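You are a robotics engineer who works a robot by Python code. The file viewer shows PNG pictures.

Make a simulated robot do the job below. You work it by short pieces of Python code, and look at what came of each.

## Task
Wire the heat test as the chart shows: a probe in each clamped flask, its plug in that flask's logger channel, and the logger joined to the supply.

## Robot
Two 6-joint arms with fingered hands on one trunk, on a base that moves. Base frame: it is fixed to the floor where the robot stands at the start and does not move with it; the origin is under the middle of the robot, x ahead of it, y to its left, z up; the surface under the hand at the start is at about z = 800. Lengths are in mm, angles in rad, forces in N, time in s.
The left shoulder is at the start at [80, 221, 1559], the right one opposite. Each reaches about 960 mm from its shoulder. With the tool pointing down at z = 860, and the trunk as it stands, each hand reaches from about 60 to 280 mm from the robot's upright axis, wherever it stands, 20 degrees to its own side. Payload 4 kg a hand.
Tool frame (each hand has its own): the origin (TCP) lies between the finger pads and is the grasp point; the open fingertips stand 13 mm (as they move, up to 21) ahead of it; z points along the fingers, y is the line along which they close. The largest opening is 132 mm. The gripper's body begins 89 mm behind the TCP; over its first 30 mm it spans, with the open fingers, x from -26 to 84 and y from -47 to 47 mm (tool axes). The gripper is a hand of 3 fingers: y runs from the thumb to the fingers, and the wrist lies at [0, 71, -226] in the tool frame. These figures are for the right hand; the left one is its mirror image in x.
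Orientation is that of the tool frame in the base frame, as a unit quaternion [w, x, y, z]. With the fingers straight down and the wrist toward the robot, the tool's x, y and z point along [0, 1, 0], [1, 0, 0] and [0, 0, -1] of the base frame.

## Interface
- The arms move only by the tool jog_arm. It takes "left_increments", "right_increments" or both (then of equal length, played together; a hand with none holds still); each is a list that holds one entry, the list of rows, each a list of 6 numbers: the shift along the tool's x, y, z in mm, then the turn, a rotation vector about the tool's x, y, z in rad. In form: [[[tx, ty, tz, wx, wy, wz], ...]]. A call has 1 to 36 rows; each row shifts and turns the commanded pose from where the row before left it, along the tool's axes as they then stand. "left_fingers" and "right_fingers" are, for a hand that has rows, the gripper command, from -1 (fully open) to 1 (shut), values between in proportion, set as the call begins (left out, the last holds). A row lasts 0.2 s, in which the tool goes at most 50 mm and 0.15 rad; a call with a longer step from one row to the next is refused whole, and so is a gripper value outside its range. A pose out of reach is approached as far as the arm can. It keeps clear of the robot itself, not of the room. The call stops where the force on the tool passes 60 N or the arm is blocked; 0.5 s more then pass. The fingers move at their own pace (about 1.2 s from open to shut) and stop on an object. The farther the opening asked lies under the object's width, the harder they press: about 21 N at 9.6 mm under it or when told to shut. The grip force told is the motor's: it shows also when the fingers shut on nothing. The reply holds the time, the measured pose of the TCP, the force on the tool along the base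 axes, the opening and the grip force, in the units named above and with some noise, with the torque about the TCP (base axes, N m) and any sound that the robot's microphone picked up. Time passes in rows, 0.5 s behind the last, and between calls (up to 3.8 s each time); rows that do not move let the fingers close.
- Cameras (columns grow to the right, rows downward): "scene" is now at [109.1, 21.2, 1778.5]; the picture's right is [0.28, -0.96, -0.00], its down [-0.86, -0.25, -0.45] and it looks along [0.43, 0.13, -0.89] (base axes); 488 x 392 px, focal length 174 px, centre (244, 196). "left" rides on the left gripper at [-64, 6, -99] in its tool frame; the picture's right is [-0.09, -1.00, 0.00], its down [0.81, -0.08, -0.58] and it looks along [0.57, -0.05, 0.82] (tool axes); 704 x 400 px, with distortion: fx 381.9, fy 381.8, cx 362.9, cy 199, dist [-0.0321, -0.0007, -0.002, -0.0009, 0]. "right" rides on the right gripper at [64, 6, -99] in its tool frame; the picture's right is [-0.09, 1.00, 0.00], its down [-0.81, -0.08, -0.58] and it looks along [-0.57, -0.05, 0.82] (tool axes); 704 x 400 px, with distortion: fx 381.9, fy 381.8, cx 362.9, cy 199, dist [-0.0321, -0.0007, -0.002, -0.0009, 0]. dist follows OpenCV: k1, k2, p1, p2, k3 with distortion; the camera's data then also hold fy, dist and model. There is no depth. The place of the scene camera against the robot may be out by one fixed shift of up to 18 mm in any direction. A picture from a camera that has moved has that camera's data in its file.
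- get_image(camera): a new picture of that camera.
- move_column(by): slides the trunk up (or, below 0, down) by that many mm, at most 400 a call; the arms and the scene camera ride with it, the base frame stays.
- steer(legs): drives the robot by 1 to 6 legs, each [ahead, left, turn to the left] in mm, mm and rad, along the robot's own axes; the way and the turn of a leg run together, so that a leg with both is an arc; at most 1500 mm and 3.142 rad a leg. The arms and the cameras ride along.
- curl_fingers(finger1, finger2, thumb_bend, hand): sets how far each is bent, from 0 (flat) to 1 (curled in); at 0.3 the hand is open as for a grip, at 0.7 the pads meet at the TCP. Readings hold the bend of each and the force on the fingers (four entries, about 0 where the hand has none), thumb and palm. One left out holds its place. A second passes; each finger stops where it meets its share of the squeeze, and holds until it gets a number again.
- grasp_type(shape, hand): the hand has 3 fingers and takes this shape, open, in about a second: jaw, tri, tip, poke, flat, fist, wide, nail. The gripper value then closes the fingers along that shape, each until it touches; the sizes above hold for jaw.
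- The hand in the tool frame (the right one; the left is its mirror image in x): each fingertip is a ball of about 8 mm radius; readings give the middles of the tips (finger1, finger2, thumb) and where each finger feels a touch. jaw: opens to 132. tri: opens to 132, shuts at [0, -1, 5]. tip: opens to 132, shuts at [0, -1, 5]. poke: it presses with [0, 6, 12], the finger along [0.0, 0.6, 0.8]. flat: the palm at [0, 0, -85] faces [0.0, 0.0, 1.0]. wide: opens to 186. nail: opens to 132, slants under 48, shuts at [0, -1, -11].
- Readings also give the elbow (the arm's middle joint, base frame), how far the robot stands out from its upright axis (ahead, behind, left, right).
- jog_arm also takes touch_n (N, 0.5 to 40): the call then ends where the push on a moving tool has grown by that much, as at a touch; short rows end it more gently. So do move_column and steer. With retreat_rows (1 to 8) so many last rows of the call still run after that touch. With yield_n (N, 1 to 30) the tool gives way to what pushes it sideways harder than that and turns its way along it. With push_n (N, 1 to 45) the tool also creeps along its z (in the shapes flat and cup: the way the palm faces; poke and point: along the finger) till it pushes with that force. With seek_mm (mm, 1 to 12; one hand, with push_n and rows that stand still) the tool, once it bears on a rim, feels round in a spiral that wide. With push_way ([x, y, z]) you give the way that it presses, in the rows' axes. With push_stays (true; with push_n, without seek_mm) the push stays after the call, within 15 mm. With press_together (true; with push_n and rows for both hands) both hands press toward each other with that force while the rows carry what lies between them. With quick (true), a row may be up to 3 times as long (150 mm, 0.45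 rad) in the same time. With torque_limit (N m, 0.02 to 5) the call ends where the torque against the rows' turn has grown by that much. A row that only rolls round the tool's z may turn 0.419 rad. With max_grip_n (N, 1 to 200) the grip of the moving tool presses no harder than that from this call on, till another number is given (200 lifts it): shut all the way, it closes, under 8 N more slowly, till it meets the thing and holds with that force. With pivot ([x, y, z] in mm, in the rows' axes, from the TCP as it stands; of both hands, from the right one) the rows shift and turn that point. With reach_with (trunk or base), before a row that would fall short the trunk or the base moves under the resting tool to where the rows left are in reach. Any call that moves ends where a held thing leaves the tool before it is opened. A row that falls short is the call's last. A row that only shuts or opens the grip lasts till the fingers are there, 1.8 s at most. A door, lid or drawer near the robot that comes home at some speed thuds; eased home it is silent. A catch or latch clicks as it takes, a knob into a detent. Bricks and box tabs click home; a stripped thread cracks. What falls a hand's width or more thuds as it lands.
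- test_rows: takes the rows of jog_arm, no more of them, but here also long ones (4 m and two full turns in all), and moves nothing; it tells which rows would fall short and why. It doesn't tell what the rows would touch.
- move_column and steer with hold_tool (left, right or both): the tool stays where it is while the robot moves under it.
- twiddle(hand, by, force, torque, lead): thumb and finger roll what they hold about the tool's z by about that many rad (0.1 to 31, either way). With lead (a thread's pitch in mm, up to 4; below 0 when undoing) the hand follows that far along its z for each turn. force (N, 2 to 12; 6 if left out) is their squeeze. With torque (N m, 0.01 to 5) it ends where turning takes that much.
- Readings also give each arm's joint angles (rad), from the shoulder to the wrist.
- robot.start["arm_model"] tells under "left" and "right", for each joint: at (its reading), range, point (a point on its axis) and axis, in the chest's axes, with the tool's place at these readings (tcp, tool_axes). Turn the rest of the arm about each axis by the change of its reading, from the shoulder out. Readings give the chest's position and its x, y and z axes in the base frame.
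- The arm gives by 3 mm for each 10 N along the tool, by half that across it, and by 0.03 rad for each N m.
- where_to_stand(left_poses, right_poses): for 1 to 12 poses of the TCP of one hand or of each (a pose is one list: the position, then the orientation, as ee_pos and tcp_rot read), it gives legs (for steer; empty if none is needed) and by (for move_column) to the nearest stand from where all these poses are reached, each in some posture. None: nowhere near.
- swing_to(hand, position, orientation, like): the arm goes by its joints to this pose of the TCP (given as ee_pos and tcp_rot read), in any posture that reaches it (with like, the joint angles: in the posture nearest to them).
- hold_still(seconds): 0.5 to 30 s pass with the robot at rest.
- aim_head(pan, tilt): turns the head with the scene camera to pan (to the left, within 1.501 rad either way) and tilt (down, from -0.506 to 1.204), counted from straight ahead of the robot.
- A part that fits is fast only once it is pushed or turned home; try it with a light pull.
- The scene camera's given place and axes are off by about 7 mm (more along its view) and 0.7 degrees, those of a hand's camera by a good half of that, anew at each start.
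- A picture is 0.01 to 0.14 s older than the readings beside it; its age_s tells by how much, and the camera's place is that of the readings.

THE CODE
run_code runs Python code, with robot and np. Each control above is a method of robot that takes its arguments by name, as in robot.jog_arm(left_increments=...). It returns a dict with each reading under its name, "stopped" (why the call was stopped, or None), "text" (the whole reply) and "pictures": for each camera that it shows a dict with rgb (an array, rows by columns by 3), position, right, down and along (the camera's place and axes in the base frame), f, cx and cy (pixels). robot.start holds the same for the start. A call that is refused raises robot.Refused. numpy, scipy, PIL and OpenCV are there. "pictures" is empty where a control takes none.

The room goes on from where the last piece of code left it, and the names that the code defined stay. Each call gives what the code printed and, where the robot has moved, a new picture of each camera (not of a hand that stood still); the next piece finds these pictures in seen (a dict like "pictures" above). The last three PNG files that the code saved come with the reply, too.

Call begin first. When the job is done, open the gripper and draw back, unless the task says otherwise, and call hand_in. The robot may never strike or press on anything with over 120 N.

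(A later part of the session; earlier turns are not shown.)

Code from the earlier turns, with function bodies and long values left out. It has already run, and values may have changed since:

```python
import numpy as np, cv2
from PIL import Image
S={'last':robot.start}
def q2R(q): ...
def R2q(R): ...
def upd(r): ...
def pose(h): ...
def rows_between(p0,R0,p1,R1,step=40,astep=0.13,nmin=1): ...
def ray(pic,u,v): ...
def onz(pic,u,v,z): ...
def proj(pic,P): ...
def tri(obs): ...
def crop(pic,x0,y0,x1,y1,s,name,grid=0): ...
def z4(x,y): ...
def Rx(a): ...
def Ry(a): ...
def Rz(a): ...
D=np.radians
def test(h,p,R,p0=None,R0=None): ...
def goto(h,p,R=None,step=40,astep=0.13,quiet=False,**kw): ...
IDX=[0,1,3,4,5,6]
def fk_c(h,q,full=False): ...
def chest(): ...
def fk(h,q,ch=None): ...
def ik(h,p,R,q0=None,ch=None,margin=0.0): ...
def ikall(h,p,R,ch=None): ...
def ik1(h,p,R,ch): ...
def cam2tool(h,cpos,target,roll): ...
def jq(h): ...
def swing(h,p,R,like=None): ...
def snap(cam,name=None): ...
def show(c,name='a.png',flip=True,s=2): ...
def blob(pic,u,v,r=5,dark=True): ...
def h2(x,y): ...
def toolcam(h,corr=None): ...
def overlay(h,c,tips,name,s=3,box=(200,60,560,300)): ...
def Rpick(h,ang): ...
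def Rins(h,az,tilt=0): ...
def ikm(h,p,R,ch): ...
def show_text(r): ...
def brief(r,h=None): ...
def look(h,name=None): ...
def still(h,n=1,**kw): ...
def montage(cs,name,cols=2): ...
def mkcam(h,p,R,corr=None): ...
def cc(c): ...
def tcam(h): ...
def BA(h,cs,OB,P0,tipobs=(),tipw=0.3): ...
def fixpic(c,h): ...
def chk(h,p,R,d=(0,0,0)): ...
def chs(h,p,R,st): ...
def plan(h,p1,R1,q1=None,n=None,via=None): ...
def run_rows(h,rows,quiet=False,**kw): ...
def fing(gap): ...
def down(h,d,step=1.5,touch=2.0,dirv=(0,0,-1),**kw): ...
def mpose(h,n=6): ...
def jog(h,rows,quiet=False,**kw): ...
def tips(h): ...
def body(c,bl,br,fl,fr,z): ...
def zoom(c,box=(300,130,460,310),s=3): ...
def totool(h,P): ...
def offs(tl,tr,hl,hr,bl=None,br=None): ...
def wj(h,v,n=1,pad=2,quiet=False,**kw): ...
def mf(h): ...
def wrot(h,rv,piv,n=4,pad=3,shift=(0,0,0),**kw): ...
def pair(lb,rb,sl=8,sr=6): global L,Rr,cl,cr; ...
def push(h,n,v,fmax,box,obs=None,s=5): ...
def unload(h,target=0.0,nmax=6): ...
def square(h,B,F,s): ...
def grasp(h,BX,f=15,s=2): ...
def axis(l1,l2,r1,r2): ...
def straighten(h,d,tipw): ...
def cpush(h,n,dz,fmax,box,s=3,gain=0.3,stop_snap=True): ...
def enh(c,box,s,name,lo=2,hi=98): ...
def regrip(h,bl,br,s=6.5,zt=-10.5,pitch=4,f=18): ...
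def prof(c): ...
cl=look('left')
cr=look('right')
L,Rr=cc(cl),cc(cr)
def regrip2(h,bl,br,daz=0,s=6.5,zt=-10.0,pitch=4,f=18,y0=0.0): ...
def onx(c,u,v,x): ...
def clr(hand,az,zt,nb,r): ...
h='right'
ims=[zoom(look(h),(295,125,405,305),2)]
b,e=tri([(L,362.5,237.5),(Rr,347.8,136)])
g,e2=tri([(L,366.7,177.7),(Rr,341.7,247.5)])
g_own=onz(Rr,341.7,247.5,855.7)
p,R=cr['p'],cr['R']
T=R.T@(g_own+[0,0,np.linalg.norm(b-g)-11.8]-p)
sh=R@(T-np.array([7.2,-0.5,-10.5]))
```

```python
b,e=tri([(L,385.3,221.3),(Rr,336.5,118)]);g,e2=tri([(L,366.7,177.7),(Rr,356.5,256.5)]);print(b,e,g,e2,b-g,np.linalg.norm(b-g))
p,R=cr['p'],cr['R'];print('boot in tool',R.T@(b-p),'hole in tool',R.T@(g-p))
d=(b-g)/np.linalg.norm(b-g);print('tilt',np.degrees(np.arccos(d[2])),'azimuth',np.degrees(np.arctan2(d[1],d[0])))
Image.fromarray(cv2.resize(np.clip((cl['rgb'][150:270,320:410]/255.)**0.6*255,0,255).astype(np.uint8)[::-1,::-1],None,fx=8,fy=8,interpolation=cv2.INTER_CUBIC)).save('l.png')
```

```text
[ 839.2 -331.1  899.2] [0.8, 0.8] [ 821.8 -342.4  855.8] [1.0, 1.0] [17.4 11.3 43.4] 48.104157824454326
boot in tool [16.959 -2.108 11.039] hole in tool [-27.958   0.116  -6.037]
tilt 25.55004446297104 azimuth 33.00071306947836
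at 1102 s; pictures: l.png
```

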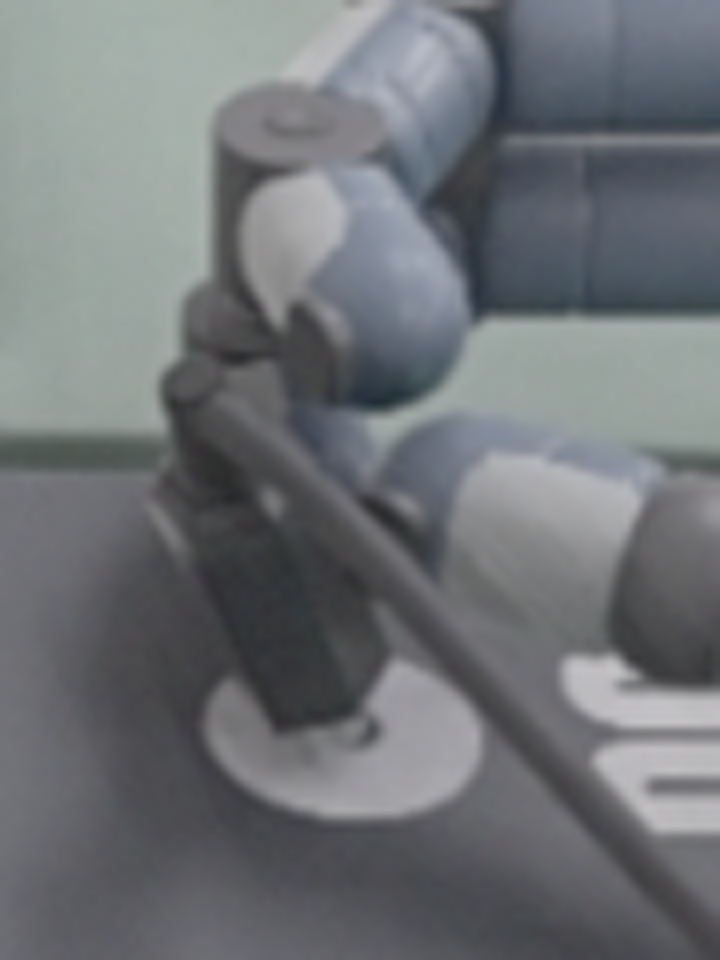

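```python
jog(h,[[0]*6]*3,right_fingers=fing(13),max_grip_n=7,quiet=True);tips(h)
jog(h,[[0]*6]*3,right_fingers=fing(26),max_grip_n=7);tips(h);print(mf(h))
pair((320,150,410,260),(280,90,420,300),7,4)
```

```text
tips [[11.4, 13.8, -10.9], [-12.1, 14.9, -10.8], [-0.2, -15.4, -12.2]] ff [0.1, 0.0, 0.0, 0.1, 0.0, 0.0] gap 13.2 gf 0.2 []
right pos [828.8, -338.3, 882.6] q [-0.162, 0.714, 0.172, 0.659] F [0.1, -0.2, -0.4] M [-0.01, 0.02, -0.03] gap 26.2 gf 0.1
tips [[11.8, 21.2, -10.8], [-12.3, 21.2, -11.4], [0.1, -22.2, -12.0]] ff [0.0, 0.1, 0.0, 0.0, 0.1, 0.0] gap 26.2 gf 0.1 []
[ 0.24 -0.18  0.1 ]
at 1104 s; pictures: scene, right, l.png, r.png
```

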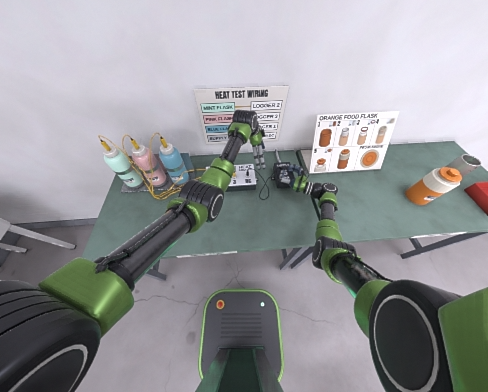

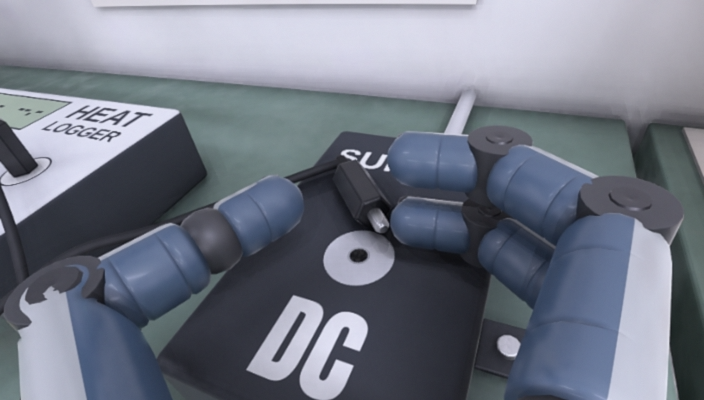

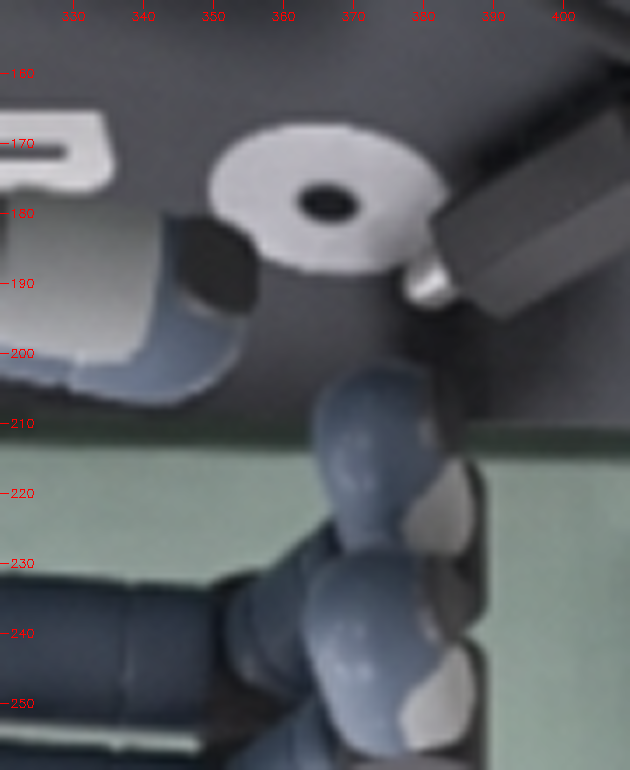

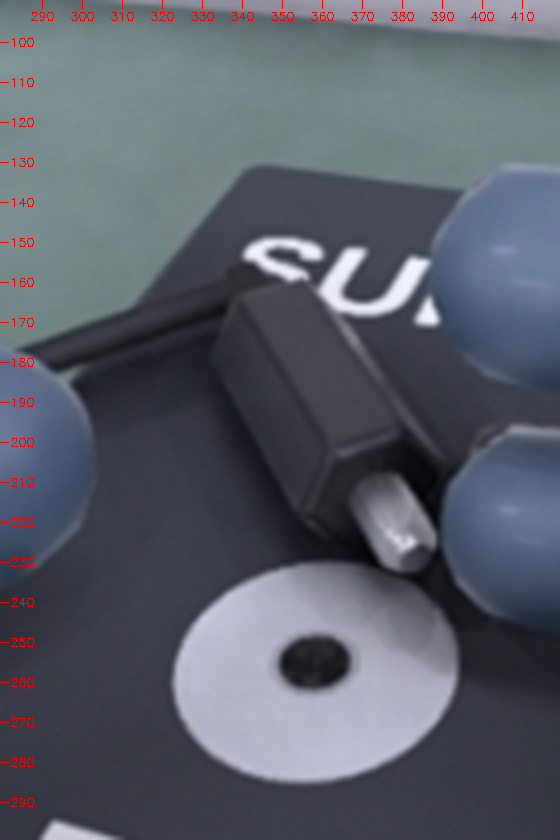

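```python
jog(h,[[3,0,-12,0,0,0]]*2+[[10,0,-20,0,0,0]]*4+[[0]*6]*2,max_grip_n=200)
cl=look('left','S1');cr=look('right','S2');L,Rr=cc(cl),cc(cr)
def gam(c,box,s,name,g=0.6):
    d=dict(c);d['rgb']=np.clip((c['rgb']/255.)**g*255,0,255).astype(np.uint8);crop(d,*box,s,name,10)
gam(cl,(330,120,470,220),9,'l.png');gam(cr,(280,40,420,160),8,'r.png')
print([l for l in S['last']['text'].split('\n') if 'stands' in l or 'ahead' in l or 'chest' in l])
```

```text
right pos [738.8, -387.0, 936.7] q [-0.162, 0.715, 0.172, 0.658] F [-0.4, 0.6, 0.4] M [-0.01, 0.03, -0.01] gap 26.2 gf 0.1
['stands out: [832.0, 290.0, 312.0, 496.0]', 'chest position: [95.6, -108.6, 1339.9]', 'chest axes: [[1.0, -0.0045, -0.0029], [0.0045, 1.0, 0.0012], [0.0029, -0.0012, 1.0]]']
at 1106 s; pictures: scene, right, l.png, r.png
```

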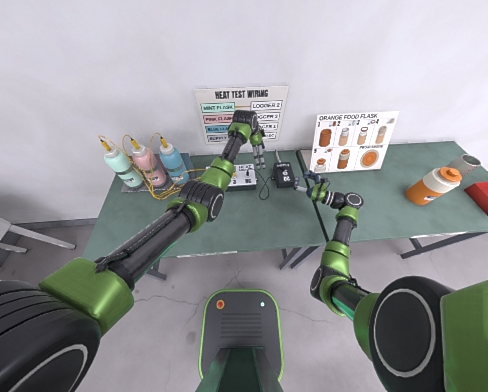

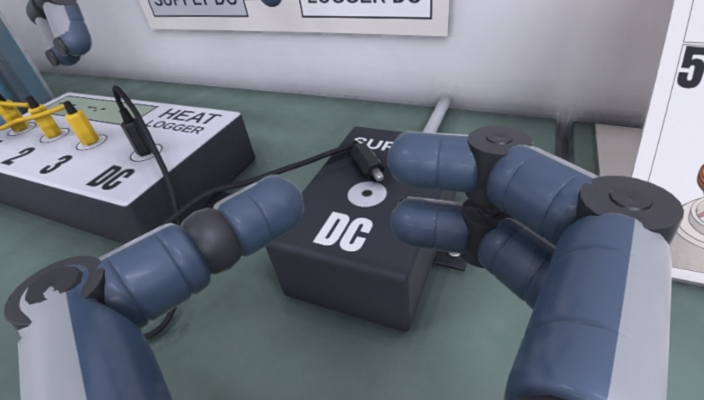

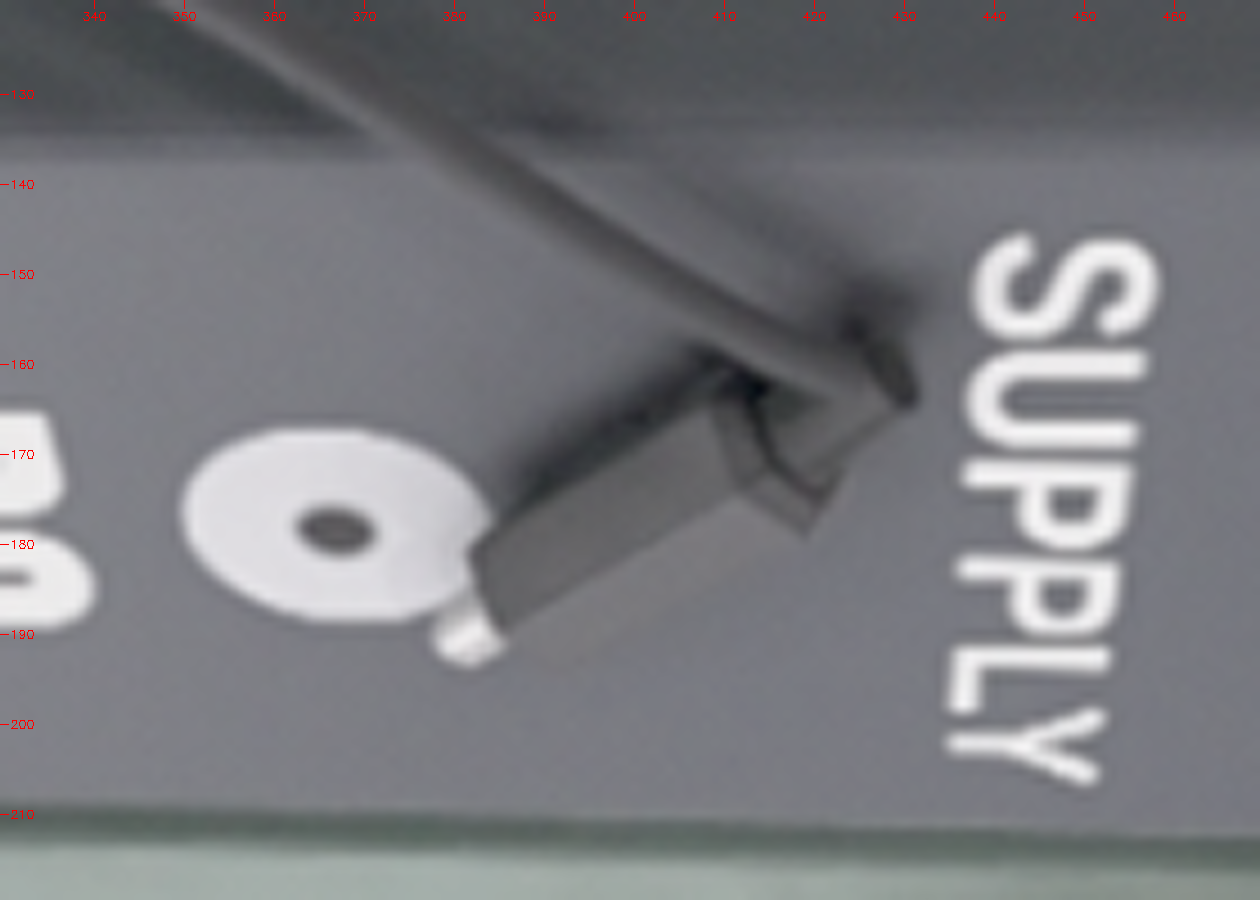

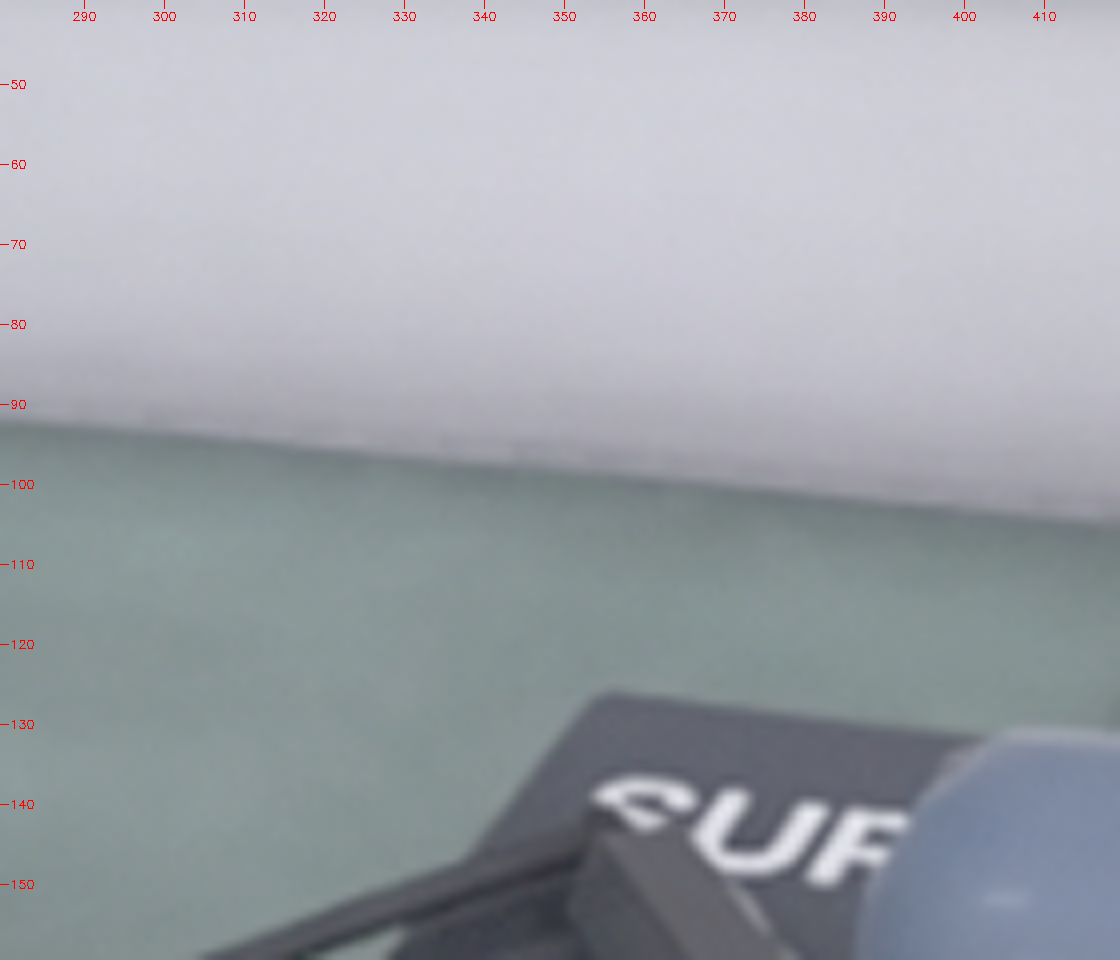

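```python
tp=onz(L,379.5,191.3,862);bt=onz(L,428,161,862);d=(tp-bt)/np.linalg.norm(tp-bt);ang=np.arctan2(d[1],d[0]);print(tp,bt,np.linalg.norm(tp-bt),np.degrees(ang))
c1,c2=onz(L,420,161,861),onz(L,350,121,860);print('cord',c1,c2,np.degrees(np.arctan2(*(c2-c1)[[1,0]])))
print('top corners',[onz(L,*u,855).round(0) for u in [(285,136),(488,137),(475,211),(298,206)]])
g=bt+d*22;g[2]=853;print('grip',g)
bx0,by0=S['last']['robot x, y, heading'][:2]
for hand in ('right','left'):
  for bx,by in [(90,-106),(110,-200),(110,-300),(110,-450),(110,-600),(110,50)]:
    off=np.array([bx0-bx,by0-by,0]);out=[]
    for s6 in (-2.8,-1,1,2.8):
        q,e=ik(hand,g+off,Rpick(hand,ang),np.array([0,0.8,0,0.9,0,-1.5,s6]))
        if e<1 and not any(np.allclose(q[IDX],o,atol=0.02) for o in out): out.append(q[IDX].round(2).tolist())
    print(hand,bx,by,out)
```

```text
[ 832.013 -350.852  862.   ] [ 864.365 -314.144  862.   ] 48.93075340657812 -131.39079958246114
cord [ 859.254 -315.708  861.   ] [ 814.965 -283.606  860.   ] 144.06399409536533
top corners [array([ 769., -304.,  855.]), array([ 900., -297.,  855.]), array([ 907., -379.,  855.]), array([ 761., -389.,  855.])]
grip [ 849.819 -330.649  853.   ]
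right 90 -106 []
right 110 -200 []
right 110 -300 []
right 110 -450 []
right 110 -600 []
right 110 50 []
left 90 -106 []
left 110 -200 []
left 110 -300 [[-0.32, 0.79, 0.81, 0.31, -0.97, 2.65]]
left 110 -450 [[-0.08, 0.67, 1.04, 0.43, -1.15, 2.44]]
left 110 -600 [[0.17, 0.69, 1.0, 0.55, -1.25, 2.2]]
left 110 50 []
at 1106 s; pictures: none, as the robot has not moved
```

```python
ch0,C0=chest();print(ch0,[l for l in S['last']['text'].split('\n')][:40])
for dz in (0,-100,-200):
  for bx,by in [(110,-106),(110,-200),(130,-200),(110,0)]:
    off=np.array([bx0-bx,by0-by,-dz]);out=[];be=1e9
    for s6 in (-2.8,-1,1,2.8):
      for s4 in (-0.5,0.5):
        q,e=ik('right',g+off,Rpick('right',ang),np.array([0,1.0,0,0.7,s4,-1.5,s6]));
        if e<be: be,bq=e,q
    print(dz,bx,by,bq[IDX].round(2),round(be,1))
print(robot.where_to_stand(right_poses=[[float(x) for x in g]+R2q(Rpick('right',ang))])['text'])
```

```text
[  95.6 -108.6 1339.9] ['time_s: 1105.6', 'left_ee_pos: [837.9, -214.2, 960.3]', 'left_tcp_rot: [-0.159, -0.651, 0.737, -0.089]', 'left_ft_force: [-0.3, 0.6, 0.8]', 'left_mean force: [-0.02, 0.36, -0.31]', 'left_moment: [0.01, 0.01, 0.02]', 'left_finger_gap: 131.9', 'left_gripper_force: 0.0', 'left_shape: nail', 'left_bend: [0.3, 0.3, 0.3]', 'left_finger forces: [0.1, 0.1, 0.0, 0.0, 0.0, 0.0]', 'left_fingertips: [[-11.6, 73.9, 5.0], [11.8, 73.6, 4.8], [-0.4, -75.5, 3.9]]', 'left_joint angles: [-0.368, 0.925, 0.0, 0.859, 0.141, -1.096, -2.782]', 'left_elbow: [475.3, -3.3, 1145.5]', 'right_ee_pos: [738.8, -387.0, 936.7]', 'right_tcp_rot: [-0.162, 0.715, 0.172, 0.658]', 'right_ft_force: [-0.4, 0.6, 0.4]', 'right_mean force: [-0.61, -0.44, 0.19]', 'right_moment: [-0.01, 0.03, -0.01]', 'right_finger_gap: 26.2', 'right_gripper_force: 0.1', 'right_shape: nail', 'right_bend: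 [0.67, 0.68, 0.48]', 'right_finger forces: [0.0, 0.1, 0.0, 0.0, 0.0, 0.0]', 'right_fingertips: [[11.8, 21.2, -10.8], [-12.3, 21.2, -11.4], [0.1, -22.2, -12.0]]', 'right_joint angles: [0.506, 0.201, 0.0, 1.417, 1.517, -1.689, 0.094]', 'right_elbow: [268.9, -382.8, 977.8]', "right joints allow a turn about the tool's z of: [2.793, -3.142]", 'trunk travel left (down, up): [-592.0, 248.0]', 'robot x, y, heading: [88.3, -106.2, -0.008]', 'stands out: [832.0, 290.0, 312.0, 496.0]', 'chest position: [95.6, -108.6, 1339.9]', 'chest axes: [[1.0, -0.0045, -0.0029], [0.0045, 1.0, 0.0012], [0.0029, -0.0012, 1.0]]', 'head pan, tilt: [0.0, 1.002]']
0 110 -106 [ 0.06  1.11  0.21 -2.73  1.76 -2.5 ] 20.5
0 110 -200 [-0.07  1.11  0.21 -2.66  1.71 -2.38] 20.5
0 130 -200 [-0.07  1.11  0.21 -2.66  1.76 -2.37] 10.7
0 110 0 [ 0.21  1.12  0.21 -2.81  1.78 -2.64] 27.7
-100 110 -106 [ 0.06  1.25  0.21  0.44 -1.97  0.72] 5.7
-100 110 -200 [-0.07  1.25  0.21  0.51 -1.91  0.85] 5.7
-100 130 -200 [-0.07  1.32  0.03  0.5  -1.87  0.81] 2.9
-100 110 0 [ 0.21  1.25  0.21  0.35 -1.99  0.57] 13.1
-200 110 -106 [ 0.06  1.46  0.03  0.46 -2.01  0.78] 10.3
-200 110 -200 [-0.07  1.47  0.03  0.52 -1.99  0.88] 0.8
-200 130 -200 [-0.08  1.46  0.03  0.53 -2.01  0.93] 13.7
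-200 110 0 [ 0.2   1.47  0.03  0.37 -2.01  0.63] 16.4
legs: None
by: None
at 1106 s; pictures: scene
```

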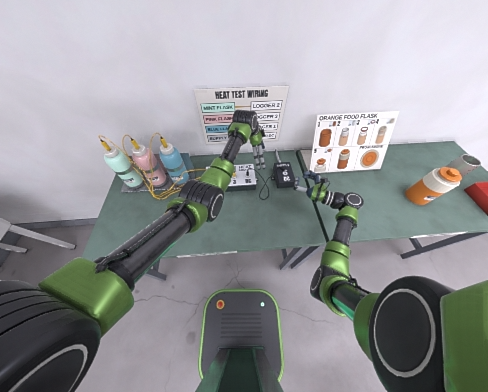

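```python
pL,RL=pose('left');goto('left',pL+[-10,0,90],step=25,quiet=True);goto('left',[660,-60,1100],step=30,quiet=True)
goto('right',[620,-440,1000],step=25,quiet=True)
pr,Rr2=cam2tool('right',[580,-400,1170],[690,-150,960],D(180))
rows,path,w=plan('right',pr,Rr2,[-0.17,0.38,2.3,-0.14,-1.98,-2.6]);print(pr,len(rows),w)
for p,R,q in path[::6]: print(p.round(0),(p+R@np.array([0,71,-226])).round(0),q.round(2))
print(pose('left')[0],jq('left'))
off=np.array([bx0-95,by0+420,0])
for P,a in (([830,-294,853],-36),([640,-330,798],-60),([640,-330,880],-60)):
    print(ik('left',np.array(P)+off,Rpick('left',D(a)),np.array([-0.2,0.6,0,1.2,-0.3,-1.2,-2.2])))
for az in (-20,-10): print(ik('left',np.array([825,-344,886])+off,Rins('left',D(az)),np.array([0.2,0.2,0,1.3,1.6,-0.9,0])))
pr3,Rr3=cam2tool('right',[770,-570,1010],[821,-344,872],D(185));print(pr3,ik('right',pr3+off,Rr3,np.array([-0.38,0.9,0,0.9,0.17,-1.17,-2.67])))
```

```text
[ 617.283 -316.427 1094.522] 33 0.21677334975415186
[ 619. -438.  999.] [ 452. -604. 1017.] [ 0.76  0.05  0.    1.78  1.61 -1.95  0.31]
[ 619. -415. 1017.] [ 466. -593. 1048.] [ 0.72  0.07  0.    1.85  1.32 -2.   -0.34]
[ 618. -393. 1034.] [ 493. -586. 1094.] [ 0.66  0.14  0.    1.89  1.05 -2.   -0.98]
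[ 618. -371. 1051.] [ 523. -559. 1160.] [ 0.57  0.24  0.    1.97  0.81 -1.98 -1.54]
[ 618. -349. 1069.] [ 539. -500. 1234.] [ 0.43  0.33  0.    2.1   0.56 -1.96 -2.03]
[ 617. -327. 1086.] [ 533. -408. 1292.] [ 0.21  0.39  0.    2.25  0.25 -1.96 -2.5 ]
[ 660.3  -60.1 1098.9] [-0.192  0.581  0.     2.002  0.25  -1.906 -2.773]
(array([-0.236,  0.763,  0.   ,  0.868, -0.651, -1.374, -1.912]), 0.006146507812346558)
(array([-0.384,  0.151,  0.   ,  1.67 , -0.543, -1.38 , -2.247]), 0.007332417794734182)
(array([-0.384,  0.206,  0.   ,  1.845, -0.532, -1.577, -2.365]), 0.007332417794743635)
(array([ 0.005,  0.256,  0.   ,  1.125,  1.679, -1.058, -0.216]), 0.006945914332304234)
(array([-0.074,  0.191,  0.   ,  1.213,  1.731, -0.807, -0.228]), 0.005988823548209857)
[ 792.07  -472.708  945.824] (array([-0.17 ,  0.532,  0.   ,  1.497,  0.09 , -1.271, -2.623]), 0.00701857326509425)
at 1111 s; pictures: scene, right, left
```

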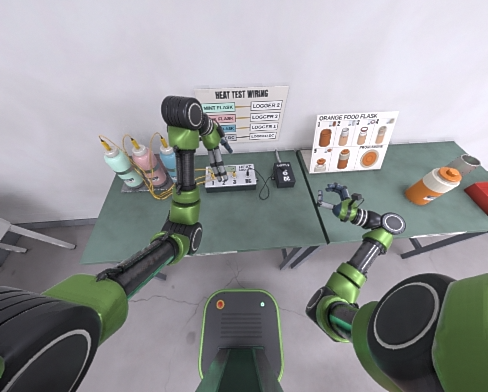

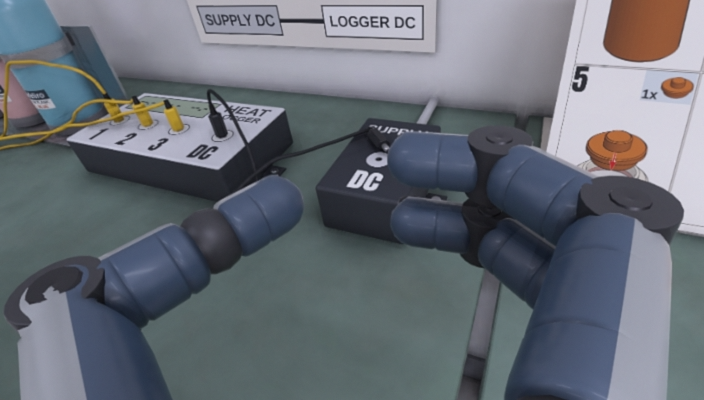

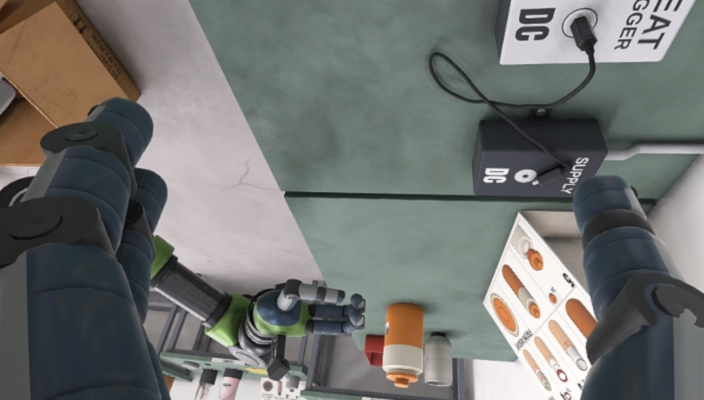

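```python
c=snap('scene');print('orange flask',onz(c,418,200,800))
pr,Rr2=cam2tool('right',[580,-470,1170],[690,-220,960],D(180))
rows,path,w=plan('right',pr+[15,0,0],Rr2,[-0.0,0.38,2.3,-0.0,-1.9,-2.6],via=[40,40,0]);print(pr,len(rows),w);assert w<1
run_rows('right',rows,right_fingers=-1)
r=upd(robot.steer(legs=[[5,-312,0]]));print(r['robot x, y, heading'],r['stopped']);print(pose('right')[0],pose('left')[0])
h='left'
rows,path,w=plan(h,[828,-292,925],Rpick('left',D(-36)),[-0.24,0.76,1.0,-0.65,-1.5,-1.95]);print(len(rows),w)
for p,R,q in path[::3]: print(p.round(0),(p+R@np.array([0,71,-226])).round(0),q.round(2))
```

```text
orange flask [  668.404 -1006.731   800.   ]
[ 617.283 -386.427 1094.522] 34 0.007951694837971543
right pos [632.9, -385.5, 1094.3] q [0.128, -0.577, 0.803, 0.071] F [0.1, -0.5, 0.0] M [0.0, -0.01, -0.04] gap 131.9 gf 0.0
[ 0.25   0.443  0.     2.258  0.183 -1.929 -2.827]
[99.2, -418.6, 0.002] None
[ 636.7 -699.6 1093.4] [ 664.1 -374.2 1100.5]
11 0.006236297828244879
[ 664. -374. 1100.] [ 621. -288. 1317.] [-0.19  0.58  0.    1.99  0.25 -1.9  -2.78]
[ 713. -350. 1048.] [ 671. -292. 1274.] [-0.18  0.59  0.    1.79  0.   -1.82 -2.57]
[ 762. -325.  995.] [ 720. -311. 1228.] [-0.19  0.64  0.    1.54 -0.27 -1.72 -2.36]
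[ 812. -300.  943.] [ 770. -339. 1173.] [-0.22  0.73  0.    1.21 -0.54 -1.59 -2.13]
at 1121 s; pictures: scene, right, left
```

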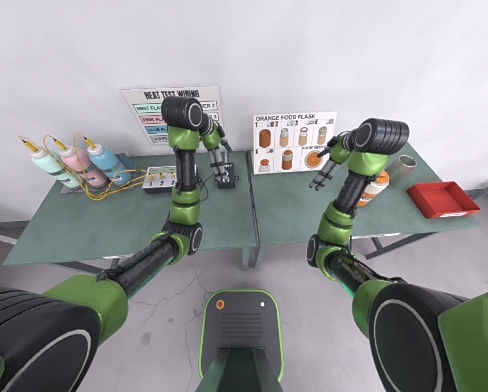

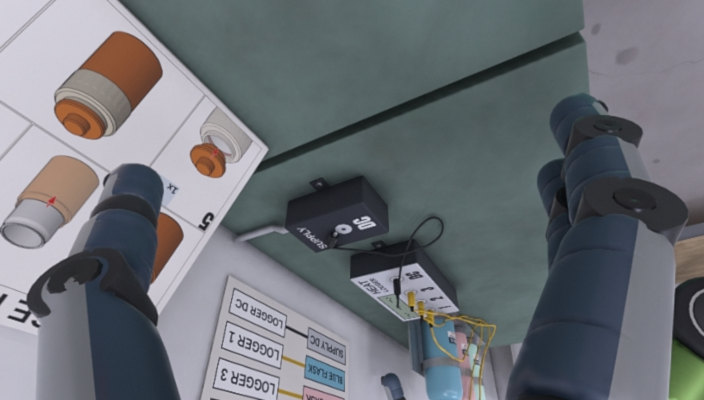

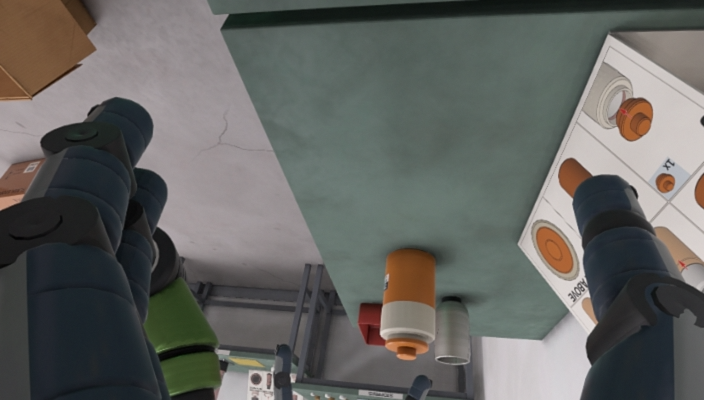

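```python
run_rows(h,rows,left_fingers=fing(16),max_grip_n=200)
goto(h,[828,-292,890],step=12,touch_n=3)
c=look(h,'K1');gam(c,(200,0,560,330),3,'a.png',0.7)
```

```text
left pos [828.5, -292.6, 921.9] q [-0.001, 0.951, -0.309, -0.003] F [0.2, 1.0, -0.2] M [0.03, 0.02, 0.0] gap 16.3 gf 0.0
[-0.237  0.763  0.     1.084 -0.639 -1.546 -2.044]
left pos [827.0, -292.0, 889.8] q [0.0, 0.951, -0.309, -0.003] F [1.0, -0.3, -0.5] M [-0.02, 0.01, 0.0] gap 16.3 gf 0.1
at 1126 s; pictures: scene, left, a.png
```

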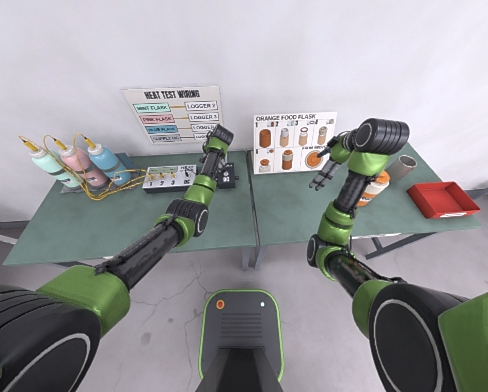

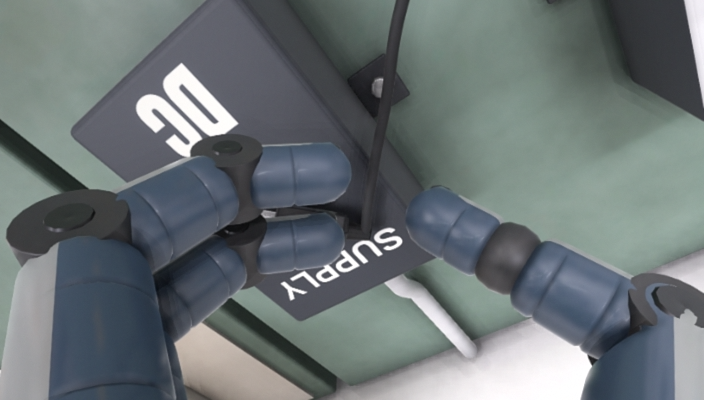

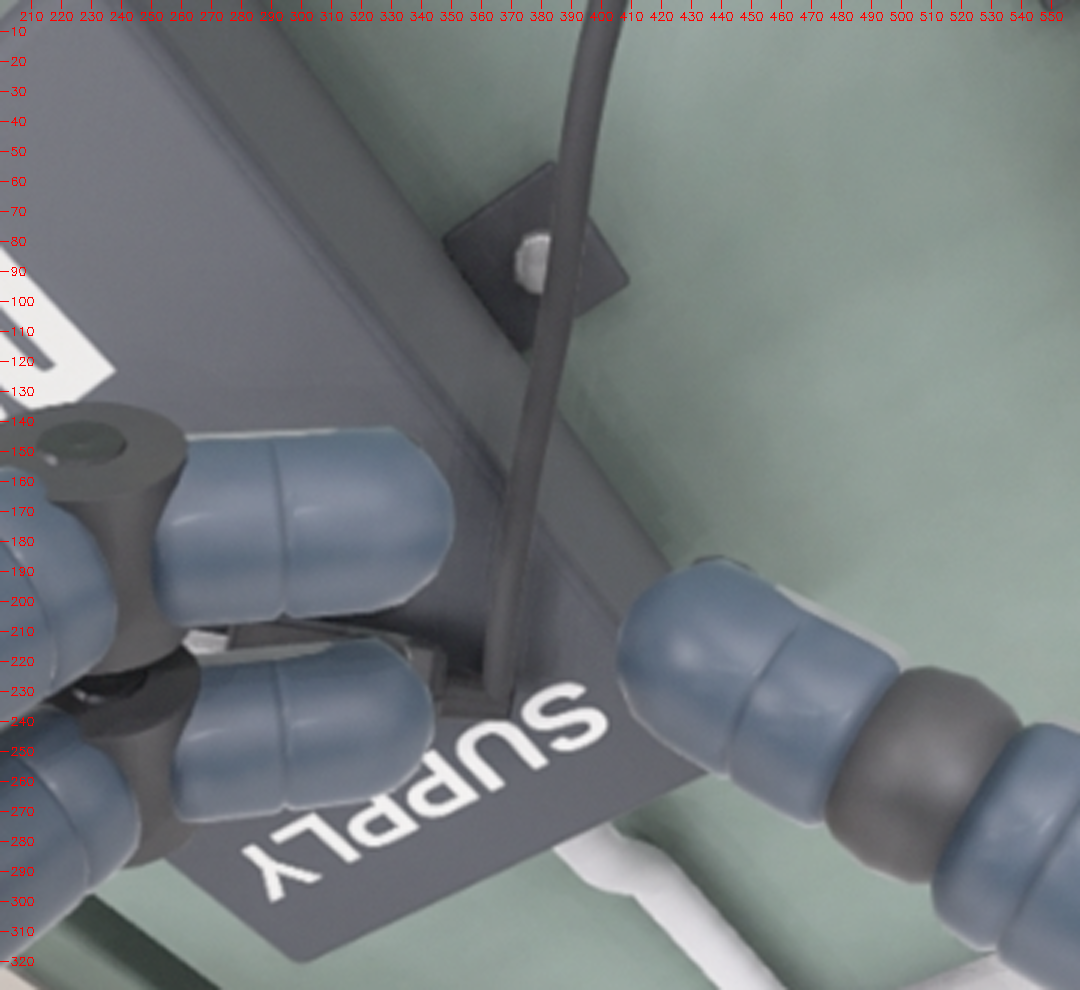

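```python
cK=cc(c)
for u in [(365.5,232),(370,180),(377,140),(385,90)]:
    P=onz(cK,*u,860);print(P,c['R'].T@(P-c['p']))
a_,b_=onz(cK,370,180,860),onz(cK,381,115,859);mid=(a_+b_)/2;dd=(a_-b_)/np.linalg.norm(a_-b_);bootp=onz(cK,365.5,232,862)
t0=bootp-dd*36;t0=mid+dd*((t0-mid)@dd);print(t0)
goto(h,[t0[0],t0[1],875],Rpick(h,np.arctan2(dd[1],dd[0])),step=8,quiet=True)
down(h,25,step=1.0,touch=2.0);tips(h)
c=look(h,'K2');gam(c,(200,40,560,370),3,'a.png',0.7)
```

```text
[ 865.453 -316.392  860.   ] [43.024 -1.394 30.661]
[ 843.574 -301.407  860.   ] [16.518 -0.618 30.843]
[ 829.955 -290.5    860.   ] [-0.912 -1.412 30.963]
[ 815.09  -278.911  860.   ] [-19.75   -2.023  31.093]
[ 834.882 -294.459  859.585]
left pos [835.9, -295.4, 852.5] q [0.001, 0.943, -0.332, 0.004] F [0.5, -1.0, -0.2] M [0.0, 0.01, 0.0] gap 16.3 gf 0.0
tips [[-11.6, 15.8, -10.5], [11.9, 16.5, -10.8], [0.2, -16.2, -12.1]] ff [0.7, 0.4, 0.0, 0.0, 0.0, 0.0] gap 16.3 gf 0.0 ['left_touch: [[-11.9, 15.7, -2.1], [10.6, 16.3, -3.5], -]']
at 1133 s; pictures: scene, left, a.png
```

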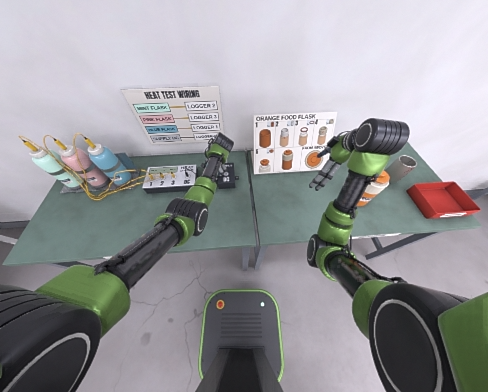

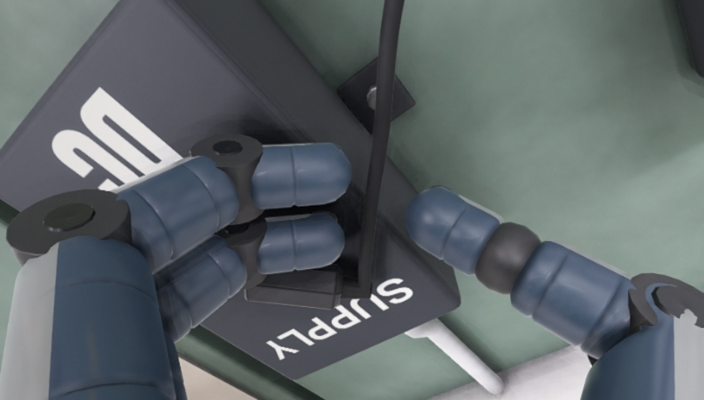

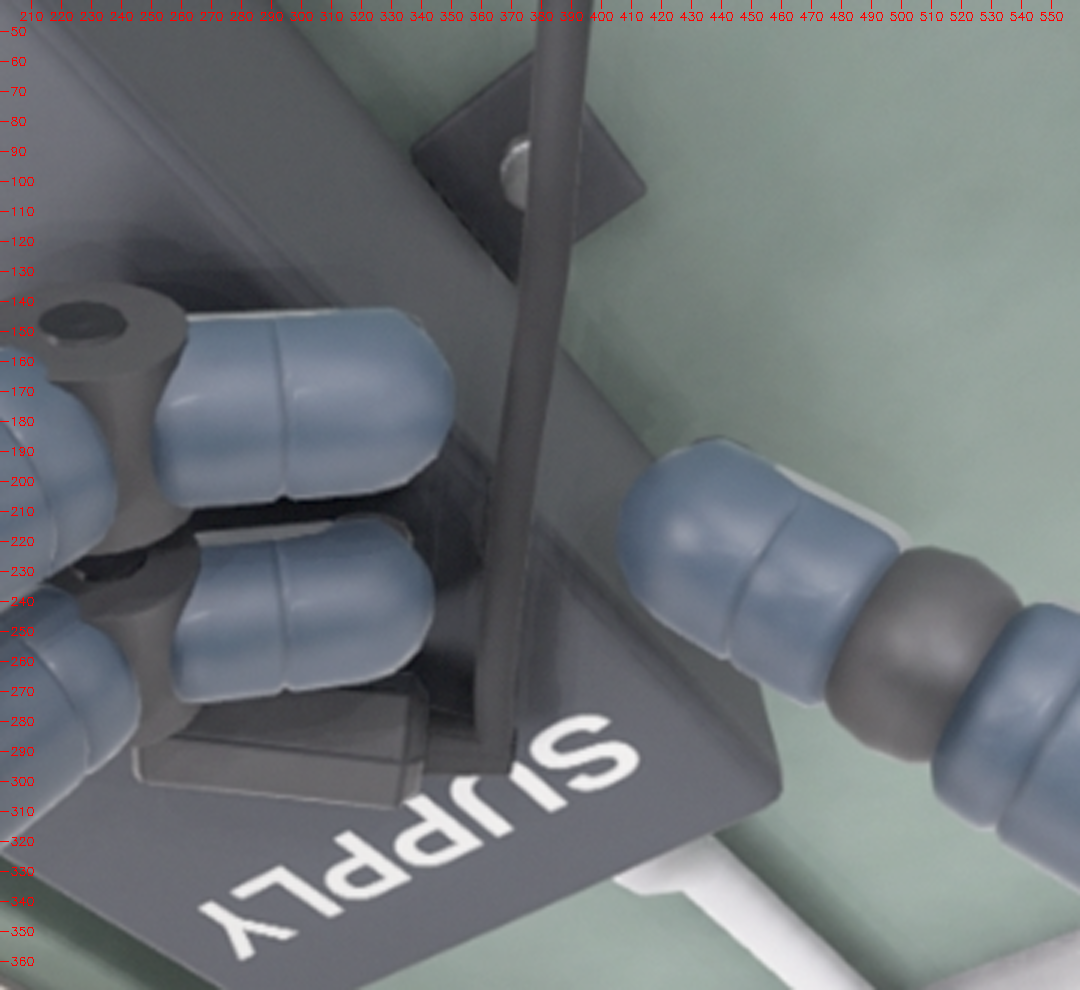

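```python
jog(h,[[0,0,-0.5,0,0,0]]+[[0]*6]*5,left_fingers=1,max_grip_n=7);tips(h);ims=[look(h)]
jog(h,[[0,0,-6,0,0,0]]*3+[[0]*6]);tips(h);ims.append(look(h))
if S['last']['left_finger forces'][4]>1.0:
    jog(h,[[0,0,-8,0,0,0]]*6+[[0]*6]*2);tips(h);ims.append(look(h))
montage([zoom(c,(200,60,560,400),1.5) for c in ims],'a.png',len(ims))
c=look('right');crop(c,270,170,470,310,6,'r.png',0)
```

```text
left pos [836.4, -295.7, 852.6] q [0.001, 0.943, -0.332, 0.004] F [0.2, -0.1, 1.5] M [-0.02, 0.02, -0.04] gap 0.0 gf 6.9
tips [[-12.3, 6.3, -10.2], [12.0, 5.0, -10.9], [-0.3, -8.4, -10.0]] ff [0.0, 0.8, 0.0, 0.0, 0.0, 0.0] gap 0.0 gf 6.9 ['left_touch: [-, [11.7, 5.0, -3.1], -]']
left pos [835.9, -293.7, 869.1] q [0.001, 0.943, -0.332, 0.004] F [0.7, 0.4, -0.6] M [-0.02, 0.02, 0.04] gap 0.0 gf 6.5
tips [[-12.3, 6.3, -10.2], [12.0, 5.0, -10.9], [-0.3, -8.4, -10.0]] ff [0.0, 0.0, 0.0, 0.0, 0.1, 0.0] gap 0.0 gf 6.5 []
at 1136 s; pictures: scene, left, a.png, r.png
```

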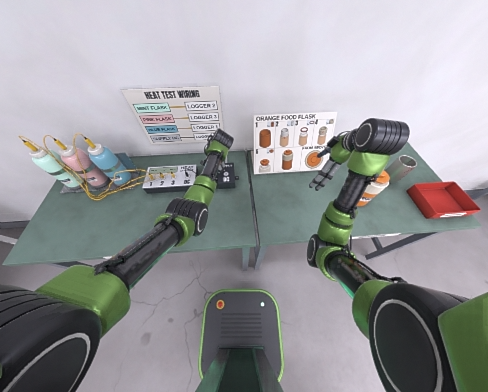

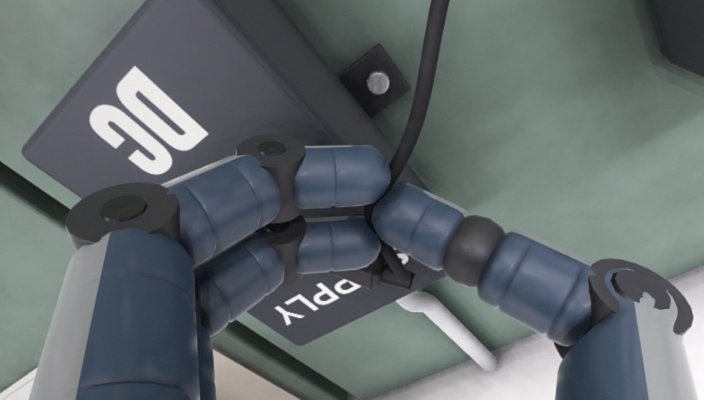

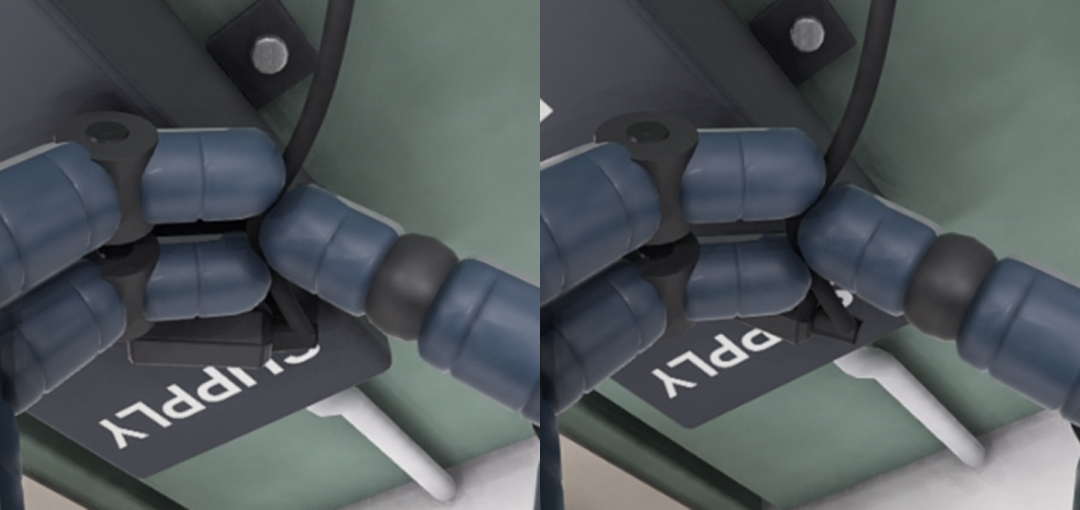

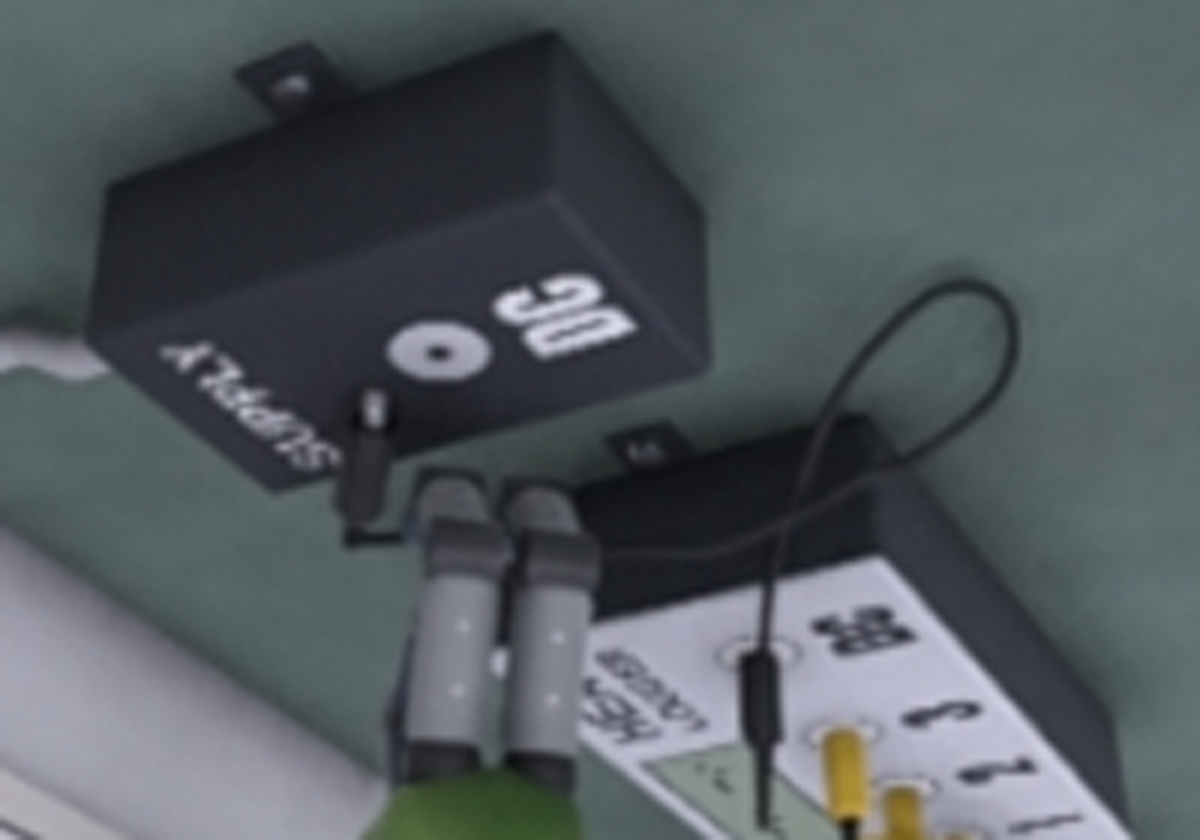

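```python
jog(h,[[0,0,-7,0,0,0]]*7+[[0]*6]*2);tips(h)
c1=look('right');ims=[zoom(c1,(250,150,500,330),3)[::-1,::-1]]
rows,path,w=plan(h,[660,-330,925],Rpick('left',D(-55)),n=14);assert w<1
run_rows(h,rows);still(h,4)
c2=look('right');ims.append(zoom(c2,(320,110,570,290),3)[::-1,::-1]);montage(ims,'a.png',2)
gam(look(h),(200,0,560,400),2,'l.png',0.7)
```

```text
left pos [836.4, -295.6, 918.6] q [0.001, 0.943, -0.332, 0.004] F [0.2, -0.3, 0.2] M [0.02, 0.03, 0.02] gap 0.0 gf 7.1
tips [[-12.3, 6.3, -10.2], [12.0, 5.0, -10.9], [-0.8, -7.8, -11.4]] ff [0.0, 0.0, 0.1, 0.0, 0.0, 0.1] gap 0.0 gf 7.1 []
left pos [658.3, -328.9, 925.3] q [-0.001, 0.888, -0.46, -0.005] F [0.4, 1.3, -0.4] M [0.0, 0.0, 0.05] gap 0.0 gf 7.1
[-0.379  0.312  0.     1.848 -0.579 -1.709 -2.363]
at 1142 s; pictures: scene, left, a.png, l.png
```

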